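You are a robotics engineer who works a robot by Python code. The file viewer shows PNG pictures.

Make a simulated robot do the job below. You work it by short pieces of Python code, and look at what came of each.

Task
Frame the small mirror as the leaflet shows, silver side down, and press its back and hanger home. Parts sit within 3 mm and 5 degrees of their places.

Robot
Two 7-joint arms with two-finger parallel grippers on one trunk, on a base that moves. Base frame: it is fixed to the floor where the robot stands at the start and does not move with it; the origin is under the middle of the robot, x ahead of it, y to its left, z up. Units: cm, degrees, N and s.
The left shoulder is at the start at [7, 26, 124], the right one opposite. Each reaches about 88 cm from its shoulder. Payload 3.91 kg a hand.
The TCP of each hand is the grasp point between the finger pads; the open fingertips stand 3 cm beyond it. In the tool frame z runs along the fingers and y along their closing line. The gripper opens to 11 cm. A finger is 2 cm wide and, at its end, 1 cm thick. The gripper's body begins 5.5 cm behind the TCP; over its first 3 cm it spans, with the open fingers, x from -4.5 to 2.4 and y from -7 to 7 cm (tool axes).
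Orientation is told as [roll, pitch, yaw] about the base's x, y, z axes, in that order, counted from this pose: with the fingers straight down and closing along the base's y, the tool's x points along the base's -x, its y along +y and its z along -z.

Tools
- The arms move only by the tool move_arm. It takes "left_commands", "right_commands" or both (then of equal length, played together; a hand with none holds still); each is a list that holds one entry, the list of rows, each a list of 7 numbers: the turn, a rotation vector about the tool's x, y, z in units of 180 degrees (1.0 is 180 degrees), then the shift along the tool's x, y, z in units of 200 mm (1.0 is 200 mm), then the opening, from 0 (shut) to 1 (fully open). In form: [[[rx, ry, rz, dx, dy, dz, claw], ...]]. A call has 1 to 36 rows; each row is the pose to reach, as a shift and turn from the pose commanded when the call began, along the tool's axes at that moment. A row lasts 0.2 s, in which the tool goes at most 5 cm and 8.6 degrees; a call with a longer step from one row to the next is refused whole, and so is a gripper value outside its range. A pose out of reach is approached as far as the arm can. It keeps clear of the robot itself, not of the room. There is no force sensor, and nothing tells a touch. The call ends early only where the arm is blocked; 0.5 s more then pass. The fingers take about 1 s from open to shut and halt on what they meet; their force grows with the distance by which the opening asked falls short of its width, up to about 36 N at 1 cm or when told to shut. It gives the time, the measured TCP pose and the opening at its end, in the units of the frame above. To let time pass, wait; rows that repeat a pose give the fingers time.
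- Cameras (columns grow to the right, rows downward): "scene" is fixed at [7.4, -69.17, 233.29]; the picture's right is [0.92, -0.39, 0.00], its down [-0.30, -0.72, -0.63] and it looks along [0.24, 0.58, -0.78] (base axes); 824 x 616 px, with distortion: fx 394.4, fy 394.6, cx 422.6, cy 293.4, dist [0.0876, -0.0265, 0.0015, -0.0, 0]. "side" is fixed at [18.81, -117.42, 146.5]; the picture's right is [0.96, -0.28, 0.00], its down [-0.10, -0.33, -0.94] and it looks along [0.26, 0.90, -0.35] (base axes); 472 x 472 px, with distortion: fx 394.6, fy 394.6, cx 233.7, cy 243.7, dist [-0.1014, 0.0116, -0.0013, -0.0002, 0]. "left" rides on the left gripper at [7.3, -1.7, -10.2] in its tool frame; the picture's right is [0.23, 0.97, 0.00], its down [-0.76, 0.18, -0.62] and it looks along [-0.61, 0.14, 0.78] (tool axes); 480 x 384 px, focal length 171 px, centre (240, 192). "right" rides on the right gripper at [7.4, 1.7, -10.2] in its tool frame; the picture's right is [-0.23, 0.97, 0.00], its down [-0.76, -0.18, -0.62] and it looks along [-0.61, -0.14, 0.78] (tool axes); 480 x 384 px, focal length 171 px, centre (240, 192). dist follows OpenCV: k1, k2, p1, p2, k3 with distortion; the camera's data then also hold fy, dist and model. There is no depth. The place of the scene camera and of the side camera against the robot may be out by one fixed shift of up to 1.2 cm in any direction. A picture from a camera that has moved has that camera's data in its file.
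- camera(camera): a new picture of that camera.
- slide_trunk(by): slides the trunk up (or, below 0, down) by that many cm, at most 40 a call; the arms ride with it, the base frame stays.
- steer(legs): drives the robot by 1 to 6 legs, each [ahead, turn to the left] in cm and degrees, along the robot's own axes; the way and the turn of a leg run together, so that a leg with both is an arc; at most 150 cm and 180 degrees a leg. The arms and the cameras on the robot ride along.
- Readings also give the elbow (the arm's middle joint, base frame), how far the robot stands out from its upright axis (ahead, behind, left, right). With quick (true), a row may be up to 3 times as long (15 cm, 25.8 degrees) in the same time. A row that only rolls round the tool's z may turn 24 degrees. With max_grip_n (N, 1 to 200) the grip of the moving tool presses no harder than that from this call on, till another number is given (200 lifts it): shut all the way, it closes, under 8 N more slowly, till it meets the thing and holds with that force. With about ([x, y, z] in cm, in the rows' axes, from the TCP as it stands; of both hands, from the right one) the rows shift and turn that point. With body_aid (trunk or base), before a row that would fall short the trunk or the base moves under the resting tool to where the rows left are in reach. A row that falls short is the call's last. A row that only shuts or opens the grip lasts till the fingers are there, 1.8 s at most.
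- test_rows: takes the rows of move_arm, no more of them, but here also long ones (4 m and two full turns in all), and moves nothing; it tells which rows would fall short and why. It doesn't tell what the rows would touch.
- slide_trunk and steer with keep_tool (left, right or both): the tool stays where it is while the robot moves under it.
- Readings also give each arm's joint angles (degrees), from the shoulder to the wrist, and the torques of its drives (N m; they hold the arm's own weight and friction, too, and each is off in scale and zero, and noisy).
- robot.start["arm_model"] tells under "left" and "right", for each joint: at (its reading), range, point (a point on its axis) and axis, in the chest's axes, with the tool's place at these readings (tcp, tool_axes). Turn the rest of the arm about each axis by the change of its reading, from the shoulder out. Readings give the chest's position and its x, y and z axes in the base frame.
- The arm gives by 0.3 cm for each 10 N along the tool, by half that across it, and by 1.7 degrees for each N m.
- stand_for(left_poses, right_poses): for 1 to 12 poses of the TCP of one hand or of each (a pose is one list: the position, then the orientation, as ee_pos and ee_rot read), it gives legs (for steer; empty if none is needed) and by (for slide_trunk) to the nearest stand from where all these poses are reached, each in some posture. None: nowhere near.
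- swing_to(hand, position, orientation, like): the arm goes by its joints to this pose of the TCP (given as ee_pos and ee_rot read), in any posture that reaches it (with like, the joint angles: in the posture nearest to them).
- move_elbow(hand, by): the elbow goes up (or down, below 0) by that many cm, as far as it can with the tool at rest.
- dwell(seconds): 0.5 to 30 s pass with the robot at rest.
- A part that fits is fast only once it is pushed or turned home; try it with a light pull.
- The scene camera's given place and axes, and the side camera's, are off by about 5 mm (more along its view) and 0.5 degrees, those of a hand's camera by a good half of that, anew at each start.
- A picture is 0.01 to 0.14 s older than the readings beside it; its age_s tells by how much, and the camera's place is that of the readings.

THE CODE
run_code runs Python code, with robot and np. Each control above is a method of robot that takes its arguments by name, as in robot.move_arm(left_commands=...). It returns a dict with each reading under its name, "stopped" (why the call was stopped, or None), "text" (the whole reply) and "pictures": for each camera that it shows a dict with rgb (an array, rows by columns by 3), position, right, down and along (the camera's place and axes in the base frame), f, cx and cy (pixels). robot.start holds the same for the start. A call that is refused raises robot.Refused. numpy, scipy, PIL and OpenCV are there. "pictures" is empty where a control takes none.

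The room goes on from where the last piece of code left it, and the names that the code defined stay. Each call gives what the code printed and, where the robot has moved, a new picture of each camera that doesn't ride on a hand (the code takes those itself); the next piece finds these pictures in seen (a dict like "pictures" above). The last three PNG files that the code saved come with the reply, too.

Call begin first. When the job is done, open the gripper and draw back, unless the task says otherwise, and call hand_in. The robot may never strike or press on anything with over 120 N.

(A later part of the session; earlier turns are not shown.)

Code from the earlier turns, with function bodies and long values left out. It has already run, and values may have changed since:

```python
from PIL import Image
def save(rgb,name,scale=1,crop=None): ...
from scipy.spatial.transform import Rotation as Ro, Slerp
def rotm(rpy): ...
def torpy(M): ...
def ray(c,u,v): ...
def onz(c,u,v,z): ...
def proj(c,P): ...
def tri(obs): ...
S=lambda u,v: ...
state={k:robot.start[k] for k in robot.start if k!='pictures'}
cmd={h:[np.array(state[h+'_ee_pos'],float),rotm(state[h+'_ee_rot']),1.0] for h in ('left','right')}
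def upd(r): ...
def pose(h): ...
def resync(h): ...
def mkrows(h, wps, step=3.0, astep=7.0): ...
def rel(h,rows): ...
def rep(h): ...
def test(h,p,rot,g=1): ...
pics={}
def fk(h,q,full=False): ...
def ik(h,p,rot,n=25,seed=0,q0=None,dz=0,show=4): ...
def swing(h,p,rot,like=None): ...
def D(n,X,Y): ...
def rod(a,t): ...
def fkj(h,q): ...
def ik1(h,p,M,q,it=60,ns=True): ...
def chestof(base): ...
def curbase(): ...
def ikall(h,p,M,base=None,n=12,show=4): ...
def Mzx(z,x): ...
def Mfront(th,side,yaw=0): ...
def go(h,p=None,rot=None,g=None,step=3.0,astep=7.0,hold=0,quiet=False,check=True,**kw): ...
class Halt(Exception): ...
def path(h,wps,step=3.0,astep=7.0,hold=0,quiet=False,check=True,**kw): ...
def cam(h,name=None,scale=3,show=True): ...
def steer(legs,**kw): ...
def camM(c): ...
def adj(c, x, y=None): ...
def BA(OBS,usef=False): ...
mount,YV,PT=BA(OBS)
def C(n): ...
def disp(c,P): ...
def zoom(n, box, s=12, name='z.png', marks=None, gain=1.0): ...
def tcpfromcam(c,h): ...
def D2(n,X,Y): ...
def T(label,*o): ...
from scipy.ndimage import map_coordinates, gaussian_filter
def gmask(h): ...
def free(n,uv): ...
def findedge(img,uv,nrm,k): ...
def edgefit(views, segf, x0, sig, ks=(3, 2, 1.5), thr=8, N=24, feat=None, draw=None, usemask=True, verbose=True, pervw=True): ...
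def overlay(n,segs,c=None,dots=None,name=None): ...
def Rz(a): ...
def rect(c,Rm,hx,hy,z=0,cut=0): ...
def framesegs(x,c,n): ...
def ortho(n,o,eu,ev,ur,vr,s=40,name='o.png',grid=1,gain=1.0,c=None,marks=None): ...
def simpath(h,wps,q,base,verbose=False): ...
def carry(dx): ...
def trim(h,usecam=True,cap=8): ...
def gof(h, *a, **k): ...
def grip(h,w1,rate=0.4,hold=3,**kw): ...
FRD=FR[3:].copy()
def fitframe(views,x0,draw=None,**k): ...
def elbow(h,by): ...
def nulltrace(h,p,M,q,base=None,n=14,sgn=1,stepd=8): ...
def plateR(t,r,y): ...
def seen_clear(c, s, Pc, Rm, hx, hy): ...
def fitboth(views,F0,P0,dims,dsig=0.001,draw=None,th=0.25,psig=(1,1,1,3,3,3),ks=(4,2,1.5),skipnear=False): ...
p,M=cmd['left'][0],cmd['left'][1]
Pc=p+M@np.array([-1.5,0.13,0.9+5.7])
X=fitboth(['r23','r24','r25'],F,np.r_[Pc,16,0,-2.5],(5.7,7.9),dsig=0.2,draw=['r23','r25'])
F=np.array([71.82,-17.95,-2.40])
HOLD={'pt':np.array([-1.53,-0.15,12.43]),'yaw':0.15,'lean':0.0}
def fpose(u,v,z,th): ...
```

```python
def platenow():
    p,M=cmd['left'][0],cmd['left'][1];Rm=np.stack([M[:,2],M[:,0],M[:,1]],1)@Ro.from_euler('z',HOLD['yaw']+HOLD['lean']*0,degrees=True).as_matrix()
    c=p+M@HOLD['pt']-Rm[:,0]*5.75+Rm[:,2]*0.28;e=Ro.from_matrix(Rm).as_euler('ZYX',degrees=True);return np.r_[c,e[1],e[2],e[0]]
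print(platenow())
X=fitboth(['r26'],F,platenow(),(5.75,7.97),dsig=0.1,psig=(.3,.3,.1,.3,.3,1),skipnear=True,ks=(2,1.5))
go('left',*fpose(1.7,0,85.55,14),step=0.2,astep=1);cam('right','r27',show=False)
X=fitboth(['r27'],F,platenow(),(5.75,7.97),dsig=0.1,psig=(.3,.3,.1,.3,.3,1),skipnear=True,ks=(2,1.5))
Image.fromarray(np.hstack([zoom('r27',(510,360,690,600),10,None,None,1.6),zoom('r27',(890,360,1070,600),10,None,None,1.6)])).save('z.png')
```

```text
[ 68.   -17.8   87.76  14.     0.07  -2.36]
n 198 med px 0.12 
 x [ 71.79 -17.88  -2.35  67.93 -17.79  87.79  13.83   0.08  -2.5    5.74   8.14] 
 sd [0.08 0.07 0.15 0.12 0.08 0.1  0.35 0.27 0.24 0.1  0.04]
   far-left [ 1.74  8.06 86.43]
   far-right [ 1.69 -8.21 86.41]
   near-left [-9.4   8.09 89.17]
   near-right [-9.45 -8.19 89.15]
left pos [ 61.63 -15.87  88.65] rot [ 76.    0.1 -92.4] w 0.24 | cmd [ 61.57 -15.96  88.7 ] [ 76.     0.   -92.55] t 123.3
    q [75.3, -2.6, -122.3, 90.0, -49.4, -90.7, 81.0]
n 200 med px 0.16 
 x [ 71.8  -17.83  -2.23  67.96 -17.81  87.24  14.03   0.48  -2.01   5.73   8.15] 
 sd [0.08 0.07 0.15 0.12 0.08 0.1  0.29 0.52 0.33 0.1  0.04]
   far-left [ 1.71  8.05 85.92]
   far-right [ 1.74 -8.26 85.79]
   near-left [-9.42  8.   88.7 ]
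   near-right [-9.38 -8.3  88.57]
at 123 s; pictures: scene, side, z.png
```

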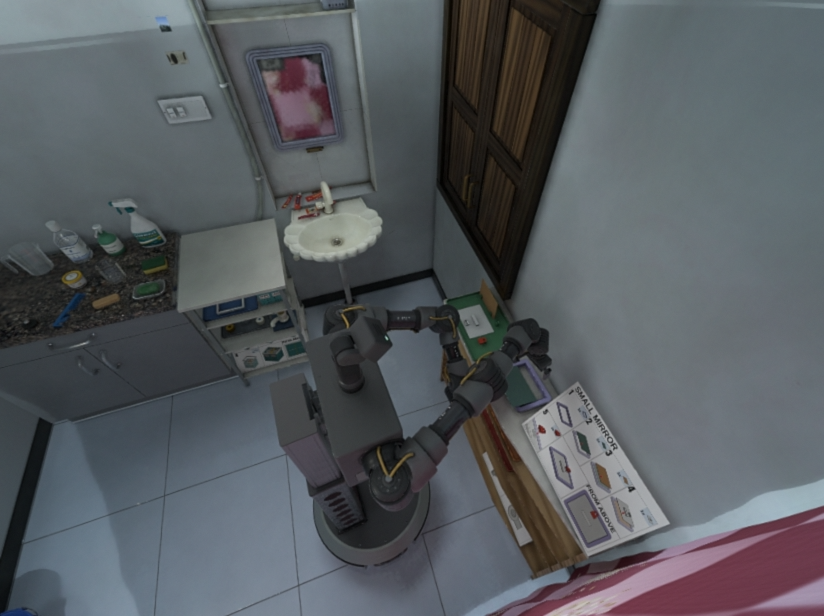

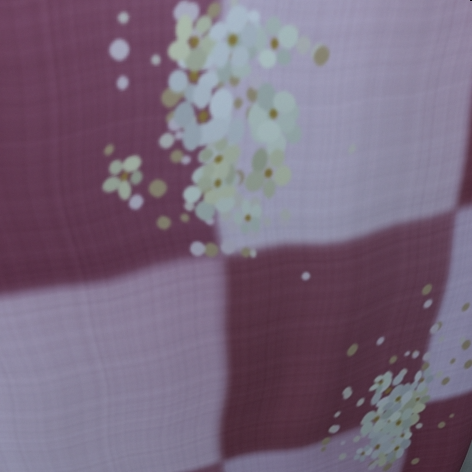

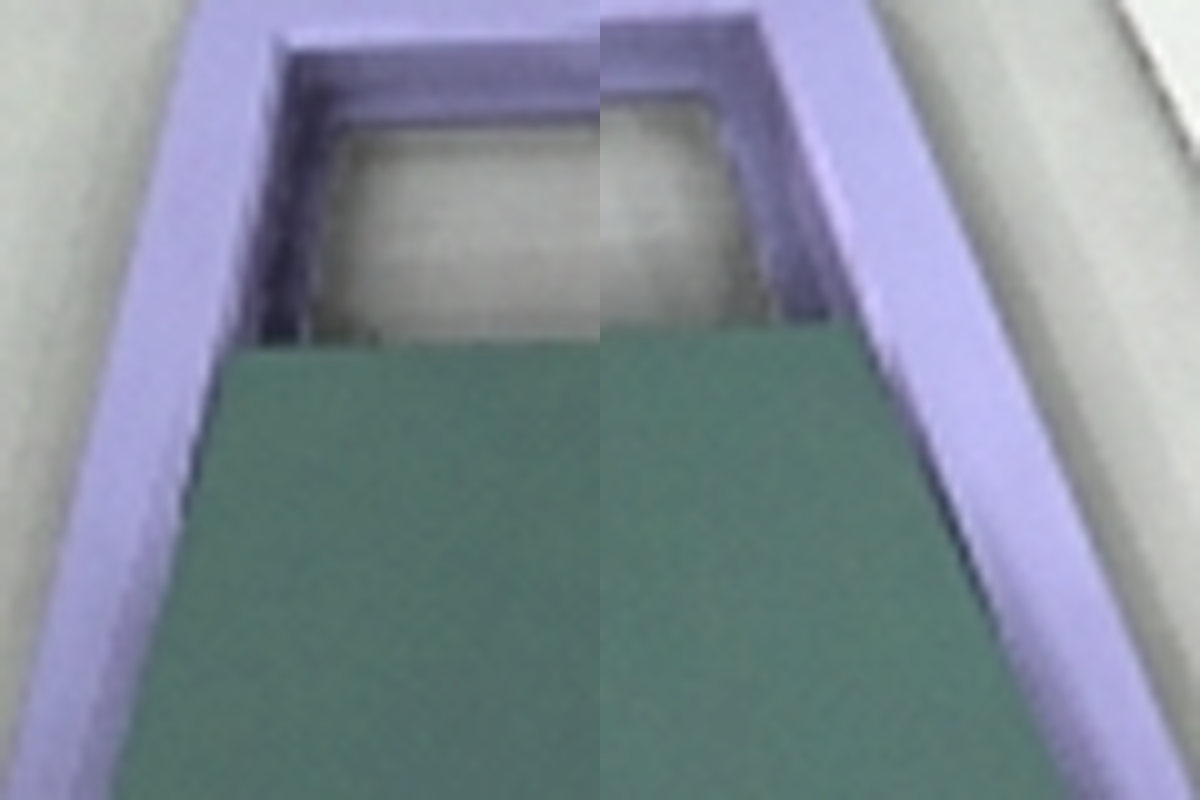

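```python
Rf=Rz(F[2]);o=np.array([F[0],F[1],85.8])
def sideprof(n,z,us,vs=np.arange(-10.5,10.5,0.02)):
    c=adj(pics[n],mount[n[0]]);img=pics[n]['rgb'].astype(float);out=[]
    for u in us:
        P=np.array([F[0],F[1],z])+np.outer(np.ones_like(vs)*u,Rf[:,0])+np.outer(vs,Rf[:,1]);uv=proj(c,P)-.5
        out.append(np.stack([map_coordinates(img[...,k],[uv[:,1],uv[:,0]],order=1) for k in range(3)],1))
    return vs,np.mean(out,0)
for us in (np.arange(2.3,4.5,.1),np.arange(0.9,1.5,.1)):
    vs,pr=sideprof('r27',85.85,us)
    for sgn in (1,-1):
        print('u',us[0],'side',sgn,[(round(abs(vs[i]),1),int(pr[i,0]),int(pr[i,1]-pr[i,0]),int(pr[i,2]-pr[i,1])) for i in [np.argmin(abs(vs-sgn*a)) for a in (7.6,7.7,7.8,7.9,8.0,8.1,8.2,8.3,8.4,9.2,9.4,9.5,9.6,9.7,9.8,9.9)]])
ortho('r27',o,-Rf[:,1],-Rf[:,0],(-10.5,10.5),(-8,2),60,'o.png',grid=1,gain=1.6);
```

```text
u 2.3 side 1 [(np.float64(7.6), 31, -1, 13), (np.float64(7.7), 32, -1, 13), (np.float64(7.8), 37, -1, 14), (np.float64(7.9), 44, -2, 16), (np.float64(8.0), 52, -2, 19), (np.float64(8.1), 69, -1, 23), (np.float64(8.2), 86, -1, 26), (np.float64(8.3), 96, -1, 29), (np.float64(8.4), 106, -1, 30), (np.float64(9.2), 106, -1, 32), (np.float64(9.4), 107, -1, 30), (np.float64(9.5), 107, 0, 26), (np.float64(9.6), 103, 0, 20), (np.float64(9.7), 96, 0, 12), (np.float64(9.8), 94, 1, 4), (np.float64(9.9), 96, 1, 0)]
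u 2.3 side -1 [(np.float64(7.6), 72, -3, 25), (np.float64(7.7), 79, -4, 27), (np.float64(7.8), 99, -4, 29), (np.float64(7.9), 117, -4, 32), (np.float64(8.0), 121, -3, 33), (np.float64(8.1), 117, -2, 34), (np.float64(8.2), 114, -1, 34), (np.float64(8.3), 114, 0, 34), (np.float64(8.4), 114, 0, 34), (np.float64(9.2), 117, 0, 30), (np.float64(9.4), 95, 1, 16), (np.float64(9.5), 85, 1, 8), (np.float64(9.6), 87, 1, 1), (np.float64(9.7), 91, 1, 0), (np.float64(9.8), 97, 1, -2), (np.float64(9.9), 101, 1, -2)]
u 0.9 side 1 [(np.float64(7.6), 51, 18, -4), (np.float64(7.7), 52, 18, -4), (np.float64(7.8), 51, 17, -3), (np.float64(7.9), 52, 16, -2), (np.float64(8.0), 52, 14, 0), (np.float64(8.1), 51, 11, 5), (np.float64(8.2), 53, 6, 13), (np.float64(8.3), 76, 2, 21), (np.float64(8.4), 100, 0, 26), (np.float64(9.2), 104, 0, 32), (np.float64(9.4), 105, -1, 30), (np.float64(9.5), 104, 0, 26), (np.float64(9.6), 99, 0, 19), (np.float64(9.7), 94, 0, 10), (np.float64(9.8), 94, 1, 2), (np.float64(9.9), 96, 2, -1)]
u 0.9 side -1 [(np.float64(7.6), 54, 13, 2), (np.float64(7.7), 57, 7, 10), (np.float64(7.8), 76, 1, 18), (np.float64(7.9), 94, -1, 25), (np.float64(8.0), 100, -2, 30), (np.float64(8.1), 111, -1, 32), (np.float64(8.2), 116, -1, 33), (np.float64(8.3), 116, 0, 33), (np.float64(8.4), 116, 0, 34), (np.float64(9.2), 120, -1, 31), (np.float64(9.4), 97, 0, 15), (np.float64(9.5), 86, 1, 6), (np.float64(9.6), 88, 1, 1), (np.float64(9.7), 91, 1, -1), (np.float64(9.8), 95, 1, -2), (np.float64(9.9), 103, 1, -2)]
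at 123 s; pictures: o.png
```

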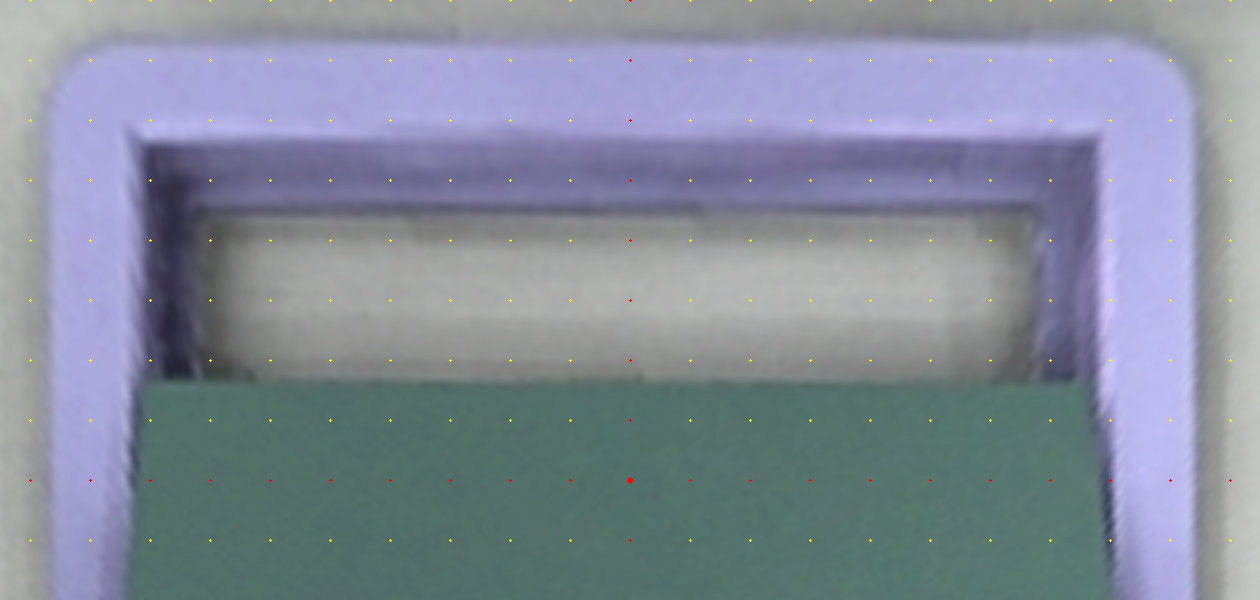

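```python
HOLD['pt'][0]+=0.09
go('left',*fpose(1.65,0,85.5,13.5),step=0.2,astep=1)
go('left',*fpose(1.6,0,84.75,12),step=0.2,astep=0.5);cam('right','r28',show=False)
go('left',*fpose(1.6,0,84.65,9.8),step=0.15,astep=0.4);cam('right','r29');cam('left','l22')
print(state['left_joint torques'])
ortho('r29',[F[0],F[1],85.0],-Rf[:,1],-Rf[:,0],(-10.5,10.5),(-8,2),60,'o.png',grid=1,gain=1.6);
```

```text
left pos [ 61.52 -15.99  88.54] rot [ 76.3  -0.2 -92.5] w 0.24 | cmd [ 61.49 -16.04  88.55] [ 76.5    0.   -92.55] t 123.9
    q [75.3, -3.0, -123.0, 89.6, -49.0, -90.9, 81.5]
left pos [ 61.35 -15.98  87.45] rot [ 77.9  -0.1 -92.5] w 0.24 | cmd [ 61.37 -16.04  87.48] [ 78.     0.   -92.55] t 125.3
    q [74.8, -4.6, -126.3, 87.7, -47.4, -91.8, 83.2]
left pos [ 61.24 -16.02  86.78] rot [ 80.3  -0.3 -92.5] w 0.24 | cmd [ 61.27 -16.03  86.91] [ 80.2    0.   -92.55] t 127.0
    q [74.2, -6.1, -129.4, 85.8, -45.9, -93.4, 84.8]
[21.03, -3.95, 4.09, 0.7, 0.16, -0.86, 0.32]
at 127 s; pictures: scene, side, r29.png, l22.png, o.png
```

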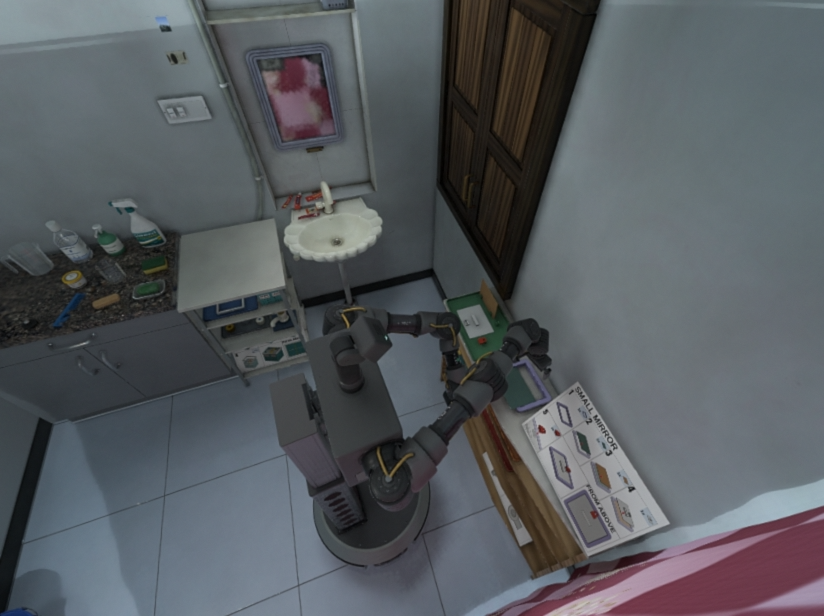

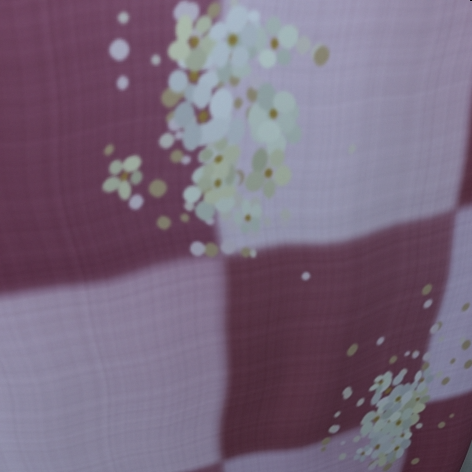

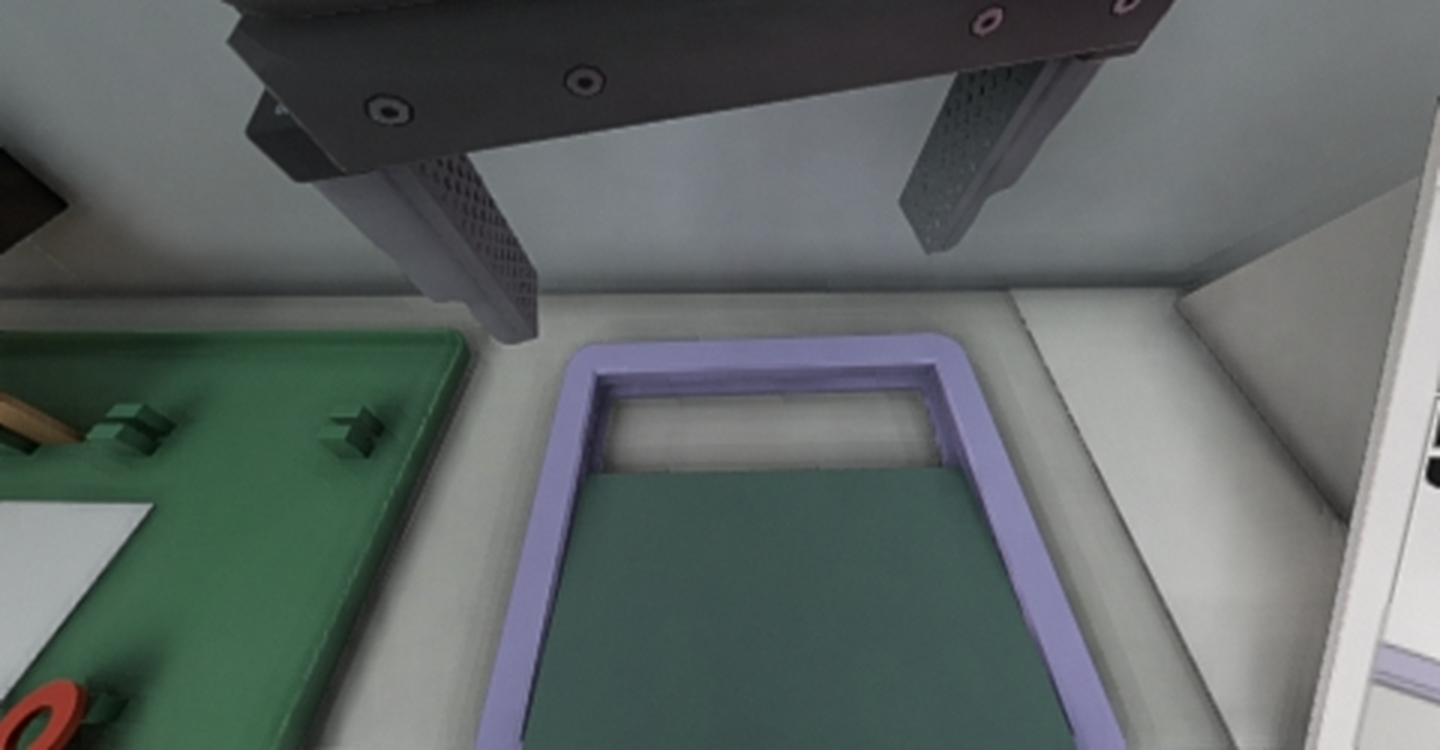

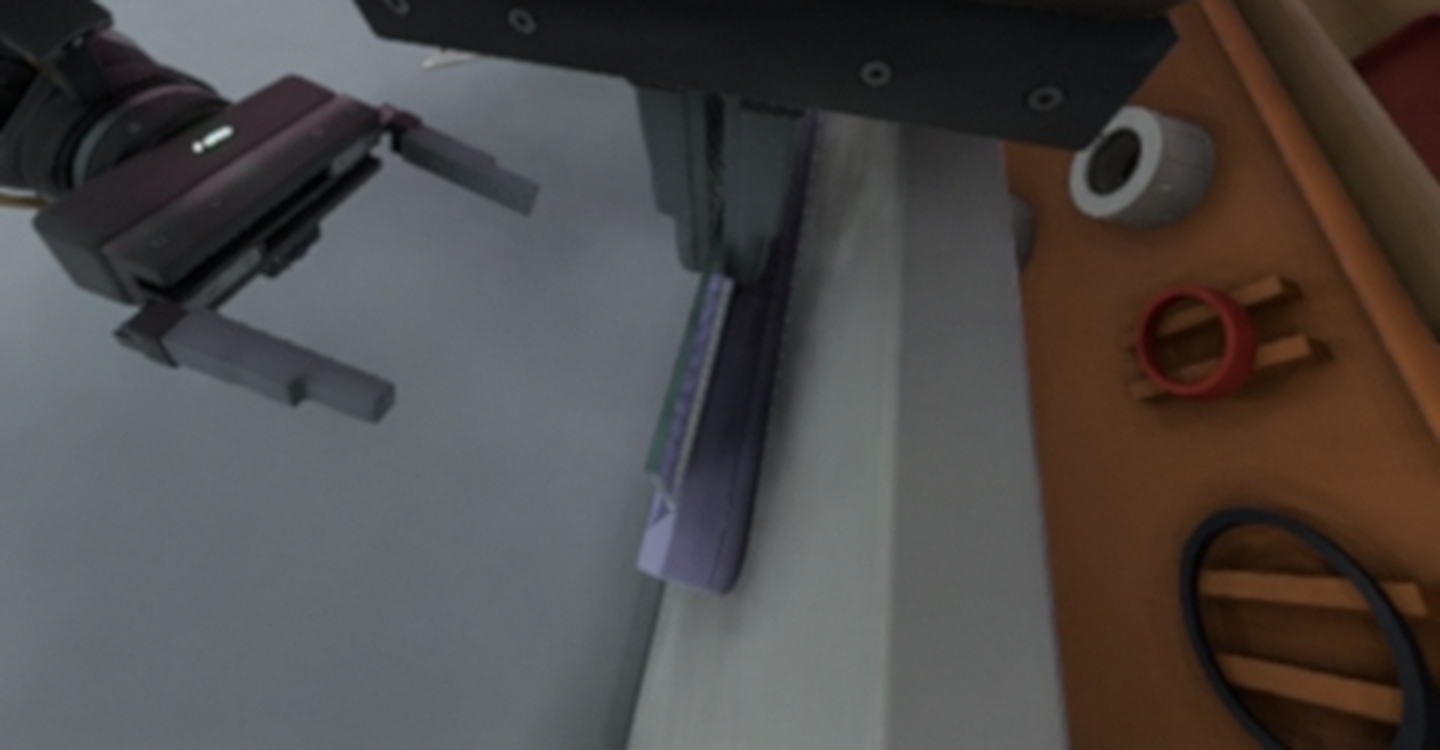

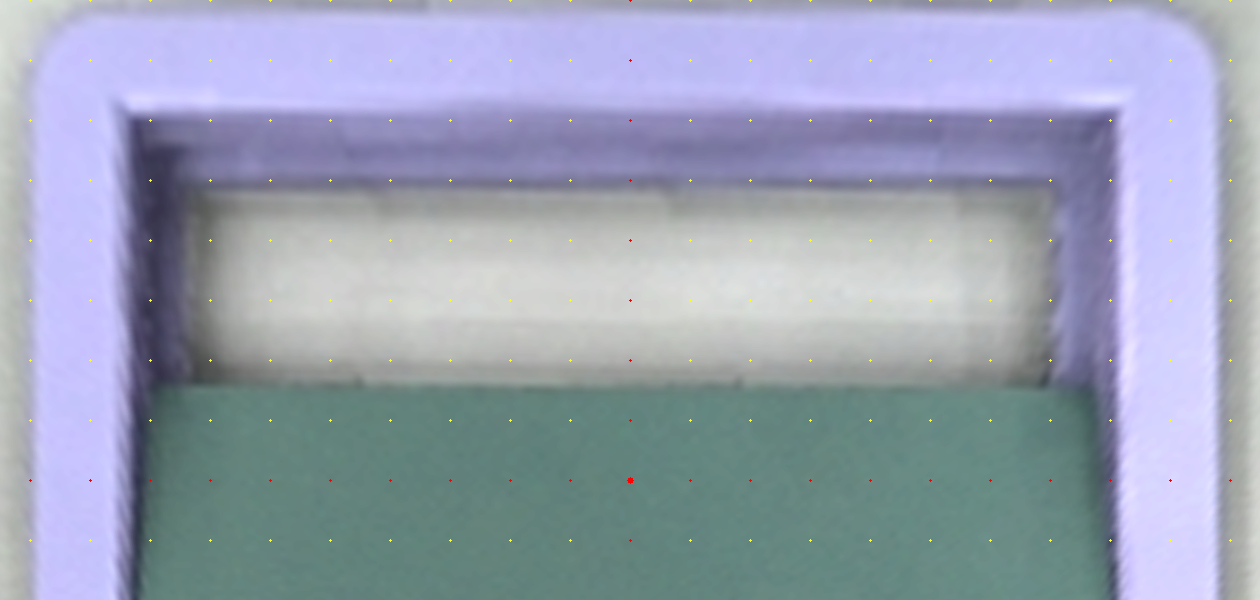

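```python
gof('right',[70,-19,100],[0,-12,45])
grip('left',1.1,rate=0.36);cam('left','l23',show=False);cam('right','r30')
p,M=cmd['left'][0].copy(),cmd['left'][1].copy()
go('left',p-3.0*M[:,2],M,step=0.5);cam('left','l24');cam('right','r31');
```

```text
right pos [ 70.08 -19.04  99.92] rot [ -0.1 -12.   45.3] w 10.99 | cmd [ 70.02 -19.02  99.98] [ -0.   -12.01  45.05] t 128.4
    q [101.8, -2.6, -119.8, 56.3, -57.9, 22.7, 110.5]
left pos [ 61.25 -16.    86.79] rot [ 80.4  -0.2 -92.8] w 1.13 | cmd [ 61.27 -16.03  86.91] [ 80.2    0.   -92.55] t 130.0
left pos [ 58.31 -15.97  87.32] rot [ 80.4  -0.2 -92.7] w 1.13 | cmd [ 58.32 -15.9   87.42] [ 80.2    0.   -92.55] t 131.6
    q [71.0, -3.2, -124.5, 91.3, -47.1, -100.2, 80.7]
at 132 s; pictures: scene, side, r30.png, l24.png, r31.png
```

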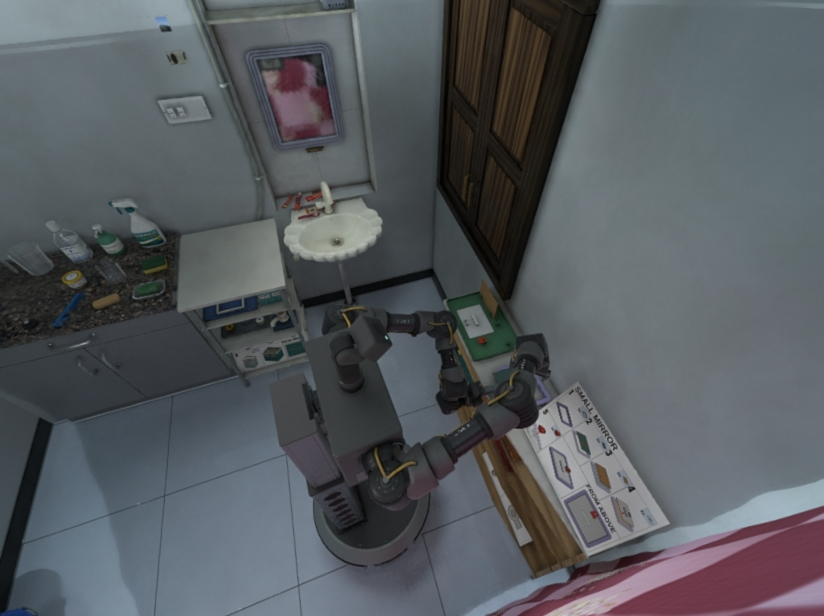

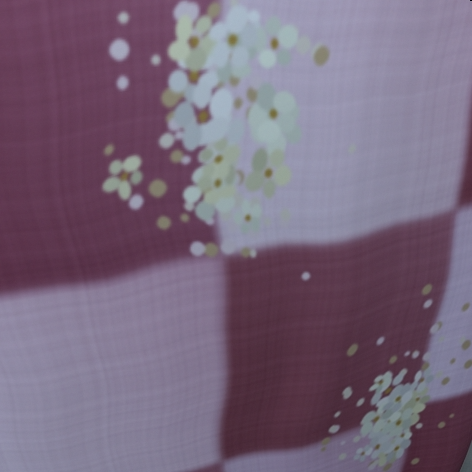

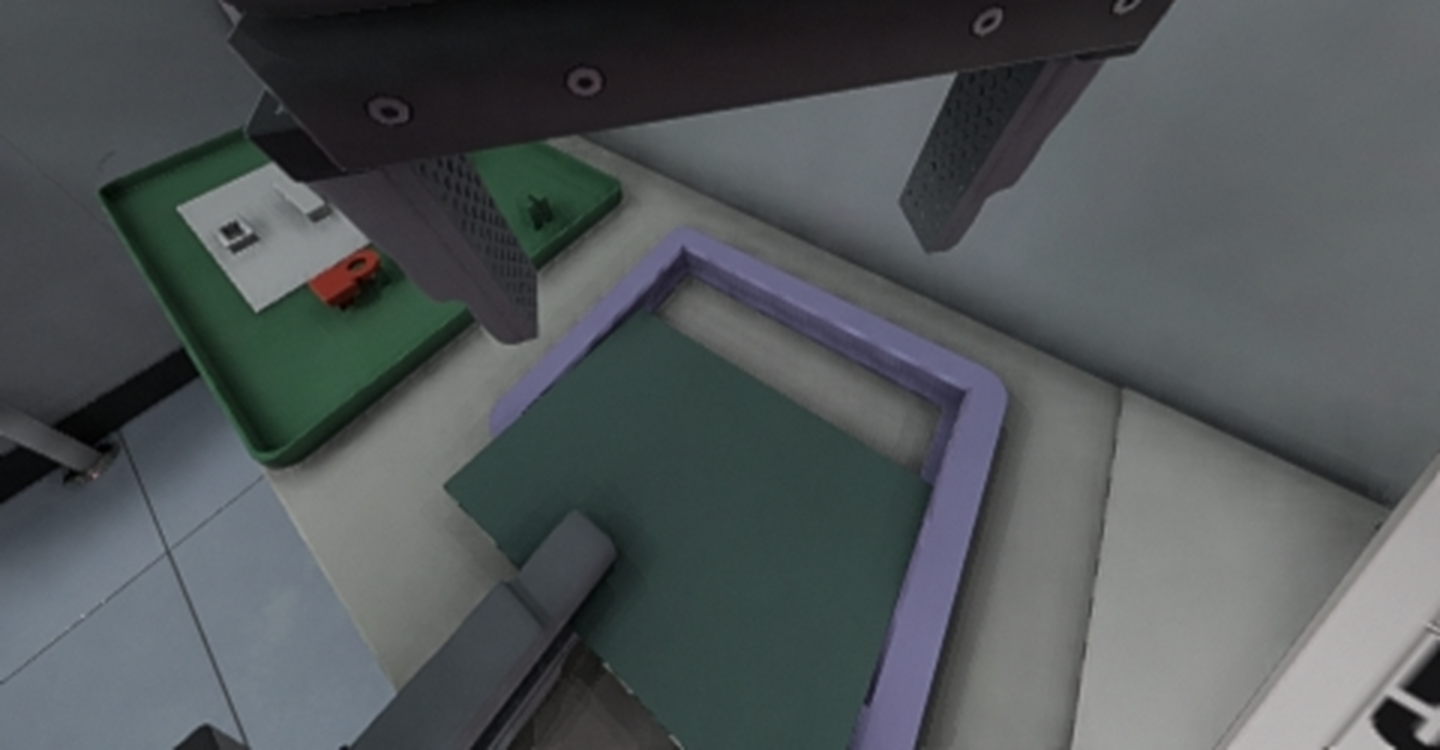

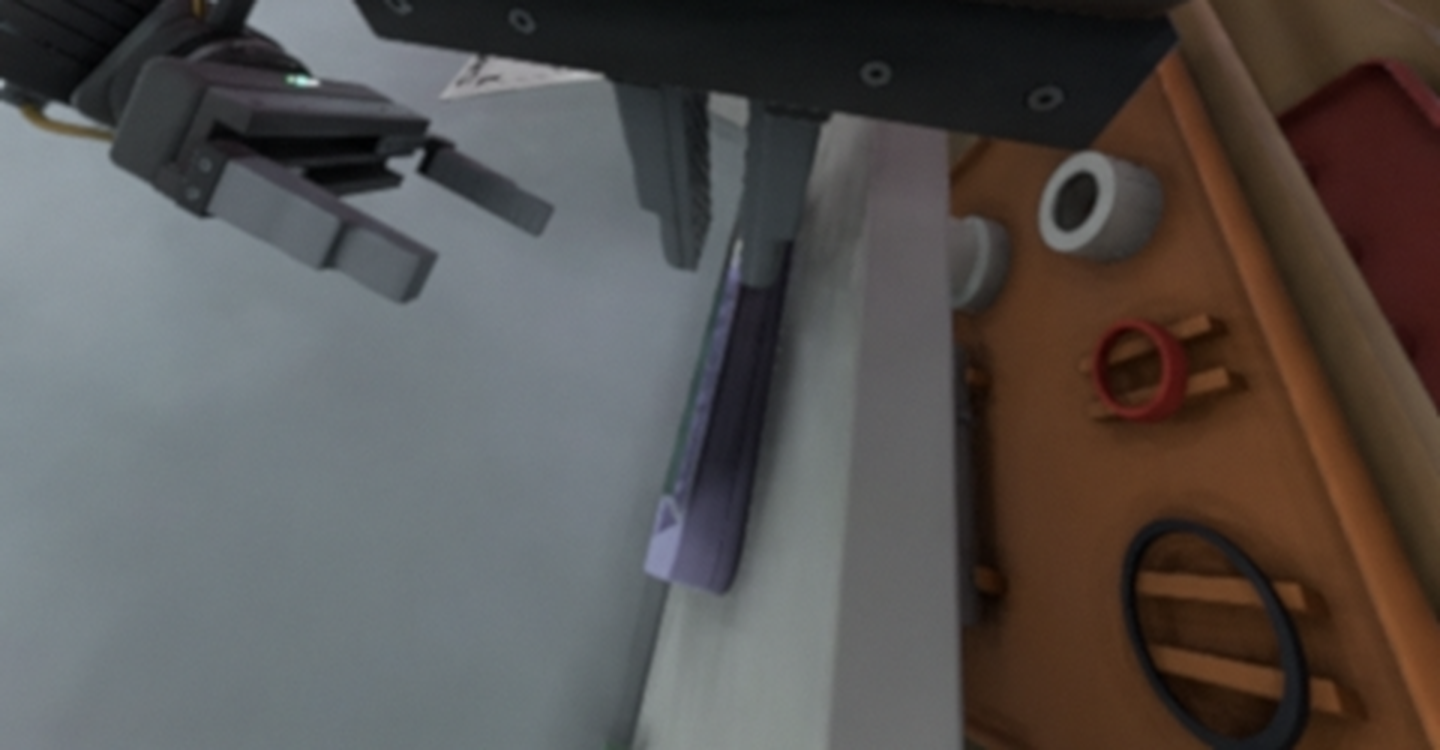

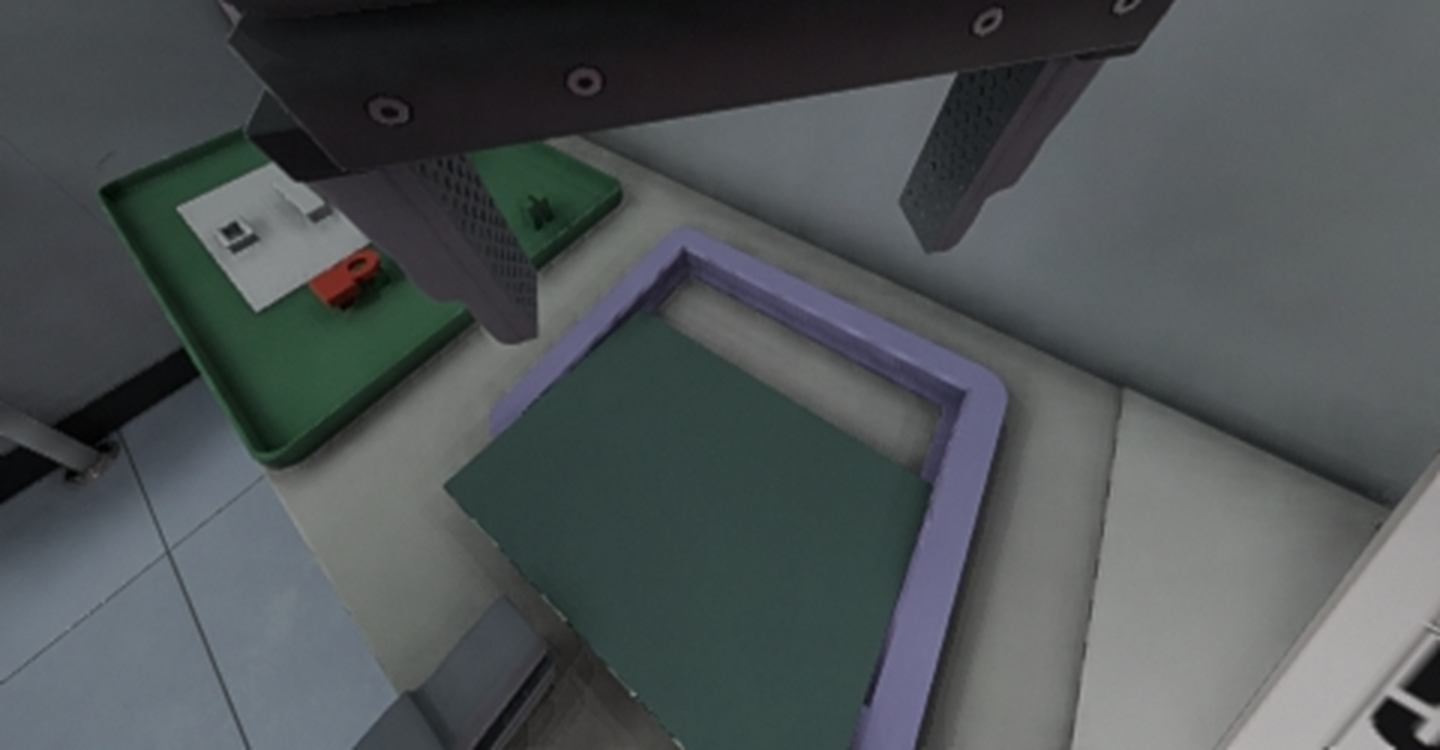

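```python
trim('left')
def ppose(u,v,z,th=10,w=6.0):
    M=Mfront(th,1,F[2]);P=np.array([F[0],F[1],z])+Rz(F[2])@np.array([u,v,0]);return P-M@np.array([0,-(w/2+1.0),3.0]),M
gof('left',*ppose(-11.2,0,86.3,w=1.1),step=0.7)
gof('left',*ppose(-11.2,0,86.6),step=0.7)
grip('left',6.0,rate=1.0,hold=1)
gof('left',*ppose(-10.4,0,86.2),step=0.4)
cam('left','l25',show=False);cam('right','r32',show=False)
go('left',*ppose(-7.8,0,86.02),step=0.2)
cam('left','l26');cam('right','r33');
```

```text
left pos [ 57.84 -17.35  88.35] rot [ 79.9   0.  -92.6] w 1.13 | cmd [ 57.95 -17.38  88.36] [ 79.99  -0.   -92.44] t 132.5
    q [70.1, -3.3, -120.8, 91.7, -47.6, -100.8, 77.4]
left pos [ 58.32 -17.3   90.93] rot [ 79.8   0.  -92.1] w 1.13 | cmd [ 58.38 -17.38  91.05] [ 79.96  -0.   -92.33] t 133.7
    q [70.6, -0.9, -115.2, 95.2, -48.5, -102.0, 72.7]
left pos [ 58.32 -17.29  90.96] rot [ 79.8   0.  -92.2] w 6.03 | cmd [ 58.38 -17.38  91.05] [ 79.96  -0.   -92.33] t 135.7
left pos [ 59.07 -17.43  90.73] rot [ 79.8  -0.1 -92.2] w 6.03 | cmd [ 59.18 -17.43  90.67] [ 79.95  -0.01 -92.35] t 136.8
    q [71.6, -1.7, -117.0, 93.5, -48.2, -100.1, 74.3]
left pos [ 61.71 -17.52  90.43] rot [ 79.8   0.  -92.2] w 6.03 | cmd [ 61.77 -17.53  90.48] [ 80.    0.  -92.4] t 139.9
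    q [75.1, -4.1, -121.5, 88.8, -46.7, -94.2, 77.6]
at 140 s; pictures: scene, side, l26.png, r33.png
```

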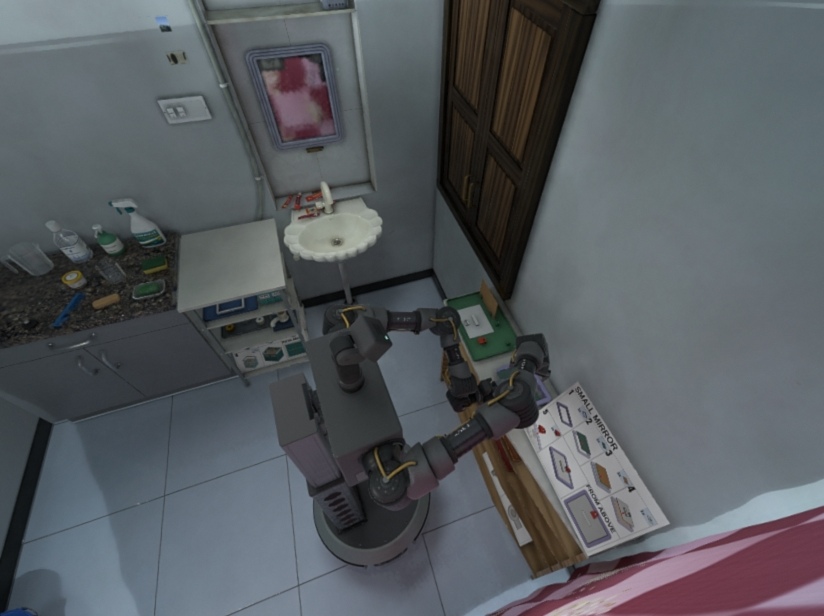

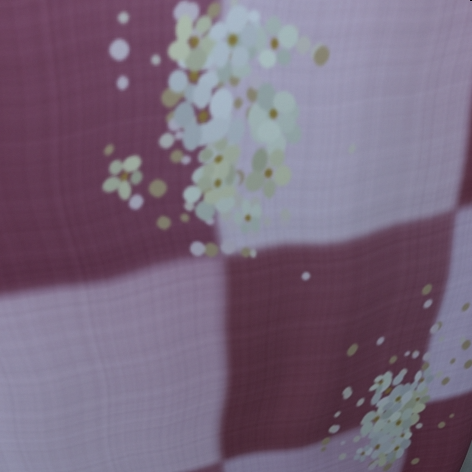

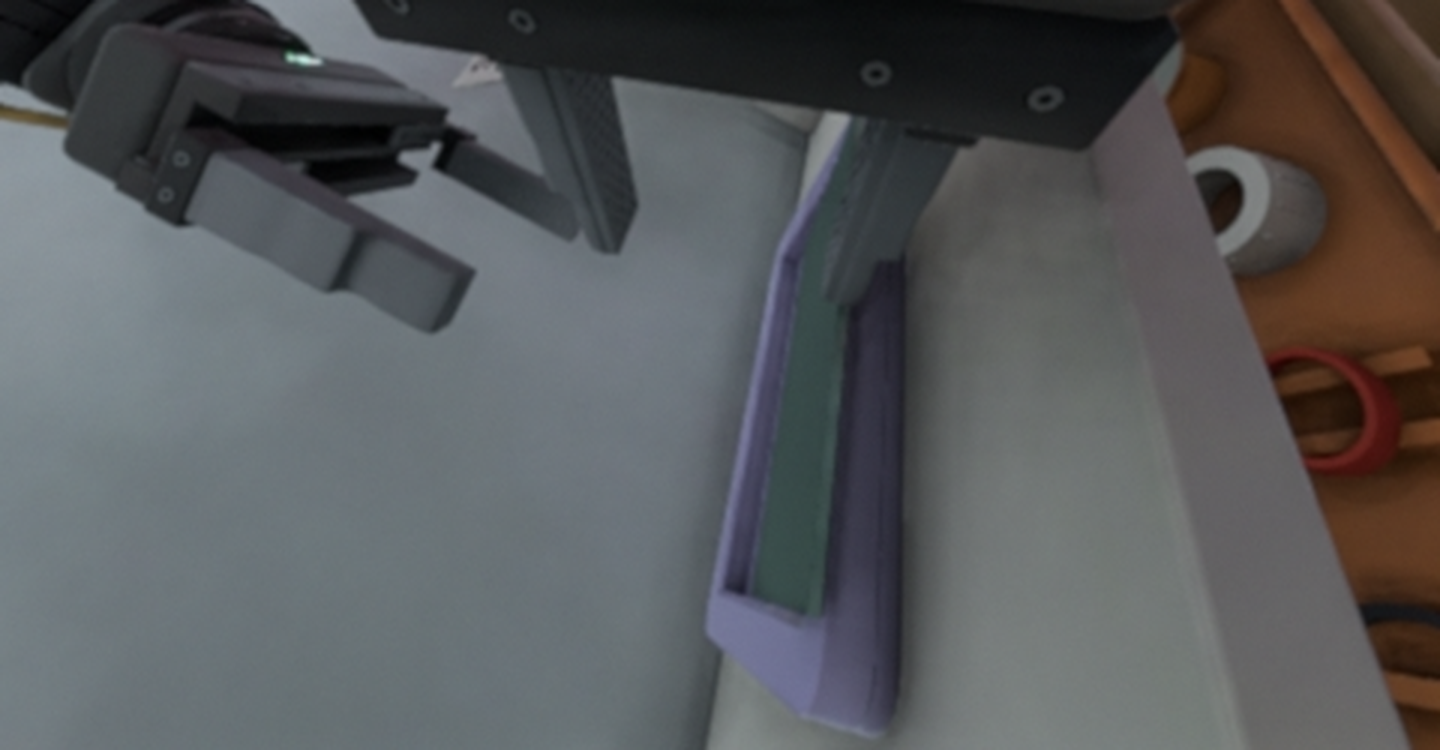

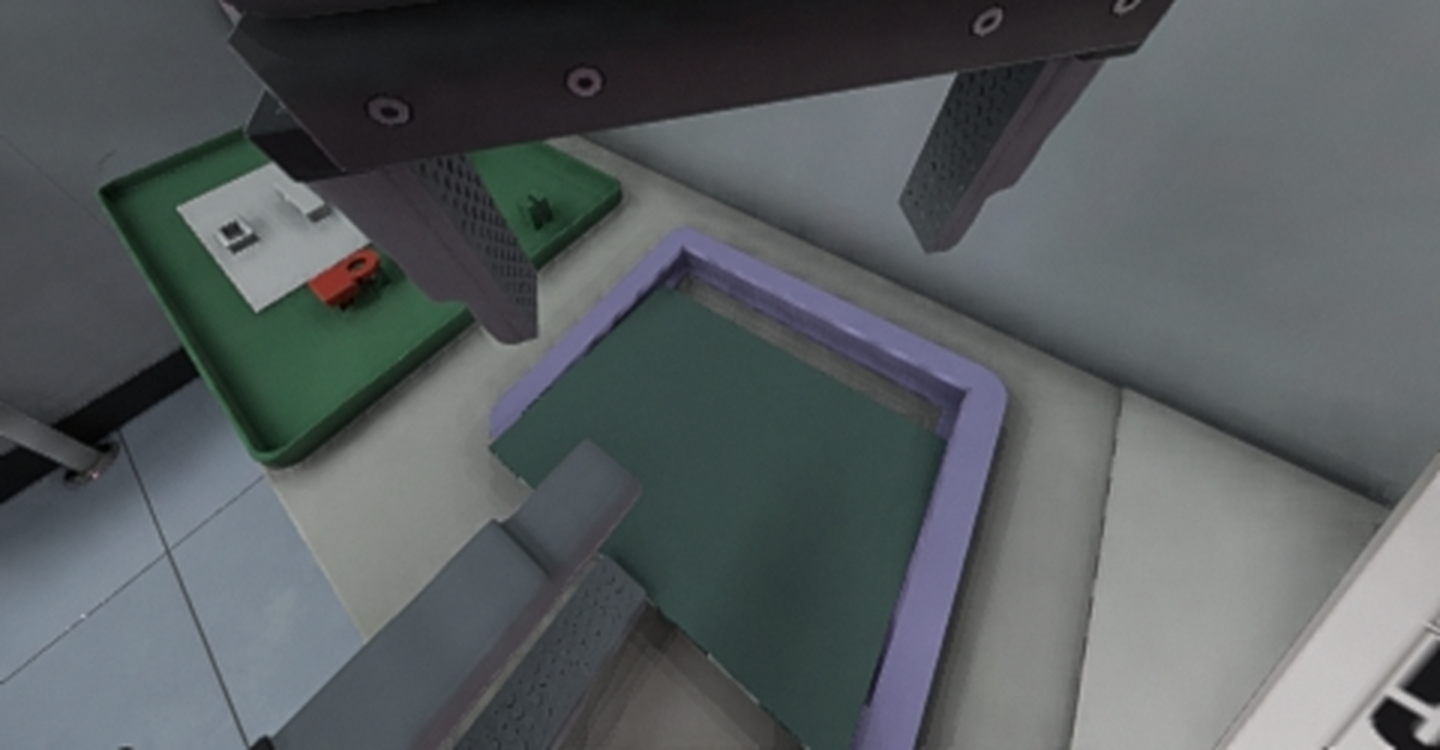

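```python
go('left',*ppose(-6.5,0,85.96),step=0.15)
cam('left','l27',show=False);cam('right','r34')
zoom('l27',(720,180,960,420),10,'z.png',None,1.8);
```

```text
left pos [ 62.96 -17.56  90.46] rot [ 79.8   0.  -92.2] w 6.03 | cmd [ 63.07 -17.58  90.42] [ 80.    0.  -92.4] t 142.1
    q [76.8, -5.3, -123.9, 86.4, -45.6, -91.0, 78.9]
at 142 s; pictures: scene, side, r34.png, z.png
```

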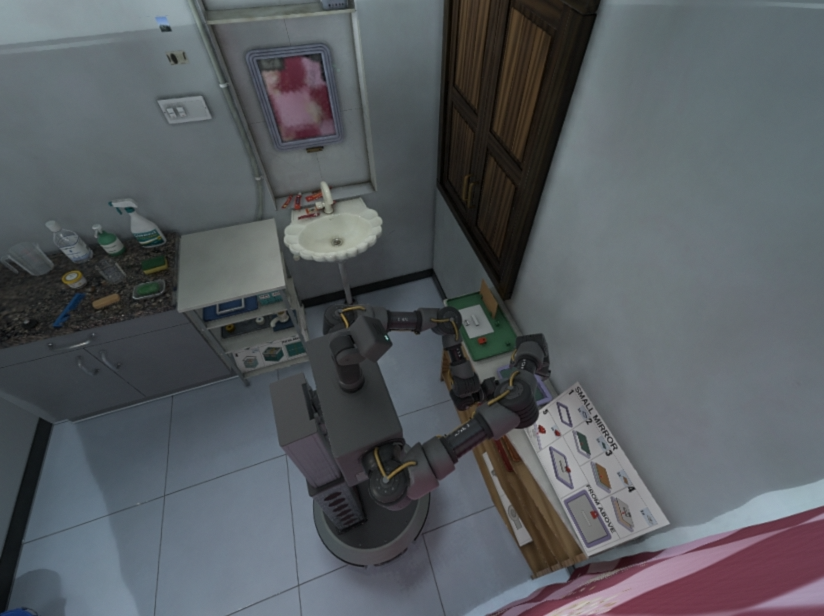

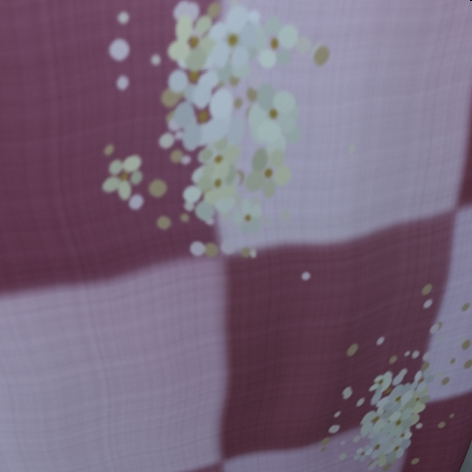

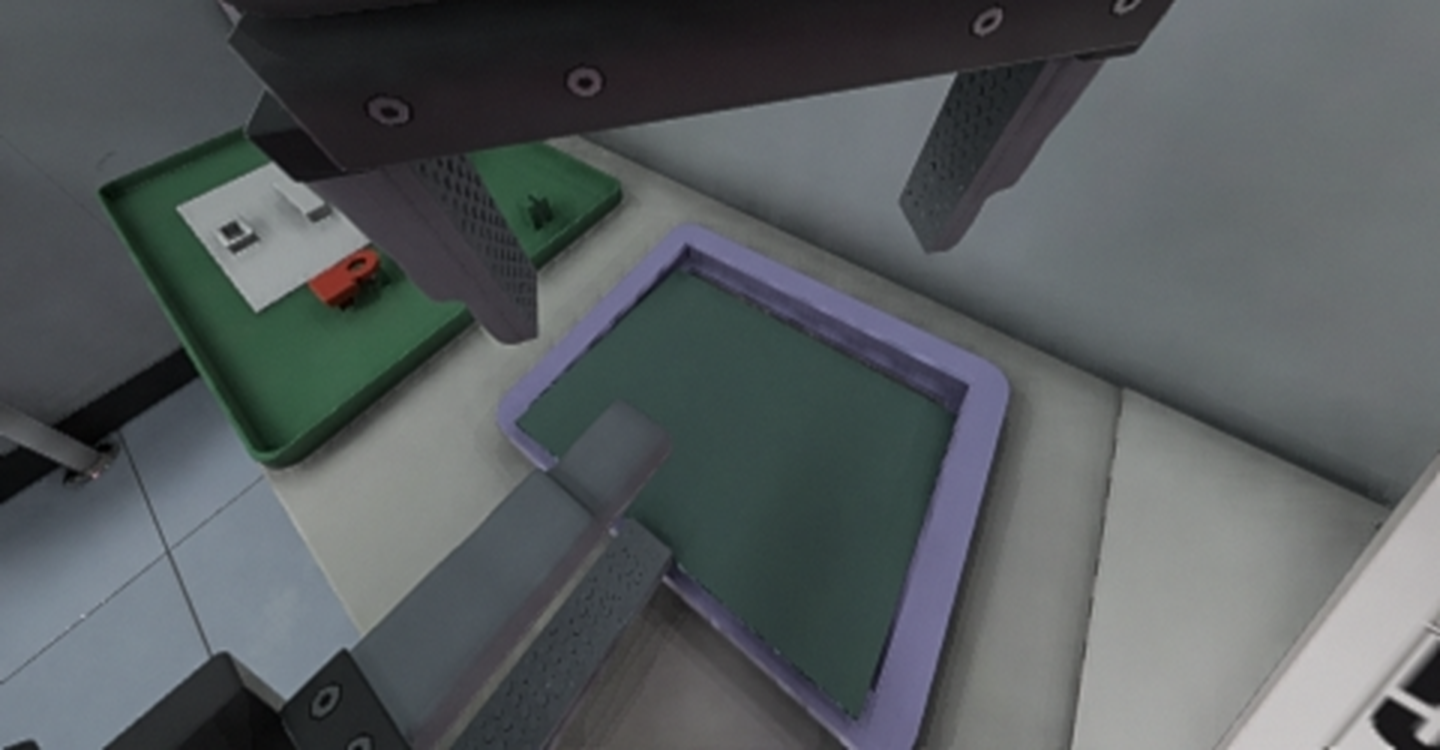

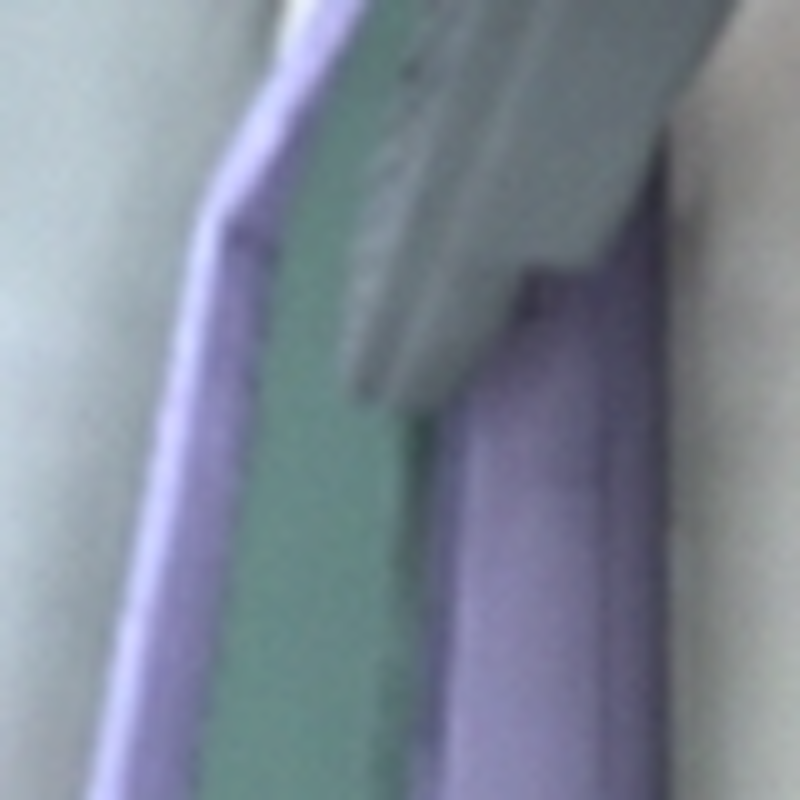

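```python
def outersegs(x,c,n):
    s=framesegs(np.r_[x,FRD],c,n);return s[:4]+[s[4],None,None,None]
def fitouter(views,x0,draw=None,**k): return edgefit(views,outersegs,x0,[1,1,3],draw=draw,**k)
for n in ('r31','r33','r34'): print(n,fitouter([n],F,pervw=False,verbose=False,ks=(4,2,1.5)))
F1=fitouter(['r34'],F,pervw=False,verbose=False,ks=(4,2,1.5));R1=Rz(F1[2])
a=ortho('r34',[F1[0],F1[1],86.0],-R1[:,1],-R1[:,0],(-10.5,10.5),(-8,9),50,'o.png',grid=1,gain=1.6)
c=adj(pics['r34'],mount['r'])
for nm,X_,Y_,z in (('near-left',516,422,86.2),('near-right',857,720,86.2),('far-left',684,270,84.8),('far-right',955,410,84.8)): print(nm,R1.T@(onz(c,480-X_/3,250-Y_/3,z)-[F1[0],F1[1],0]))
```

```text
r31 [ 71.92 -18.07  -2.24]
r33 [ 71.93 -18.06  -2.26]
r34 [ 72.35 -18.09  -2.32]
near-left [-6.89  7.87 86.2 ]
near-right [-6.91 -7.98 86.2 ]
far-left [ 4.75  7.71 84.8 ]
far-right [ 4.85 -7.85 84.8 ]
at 142 s; pictures: o.png
```

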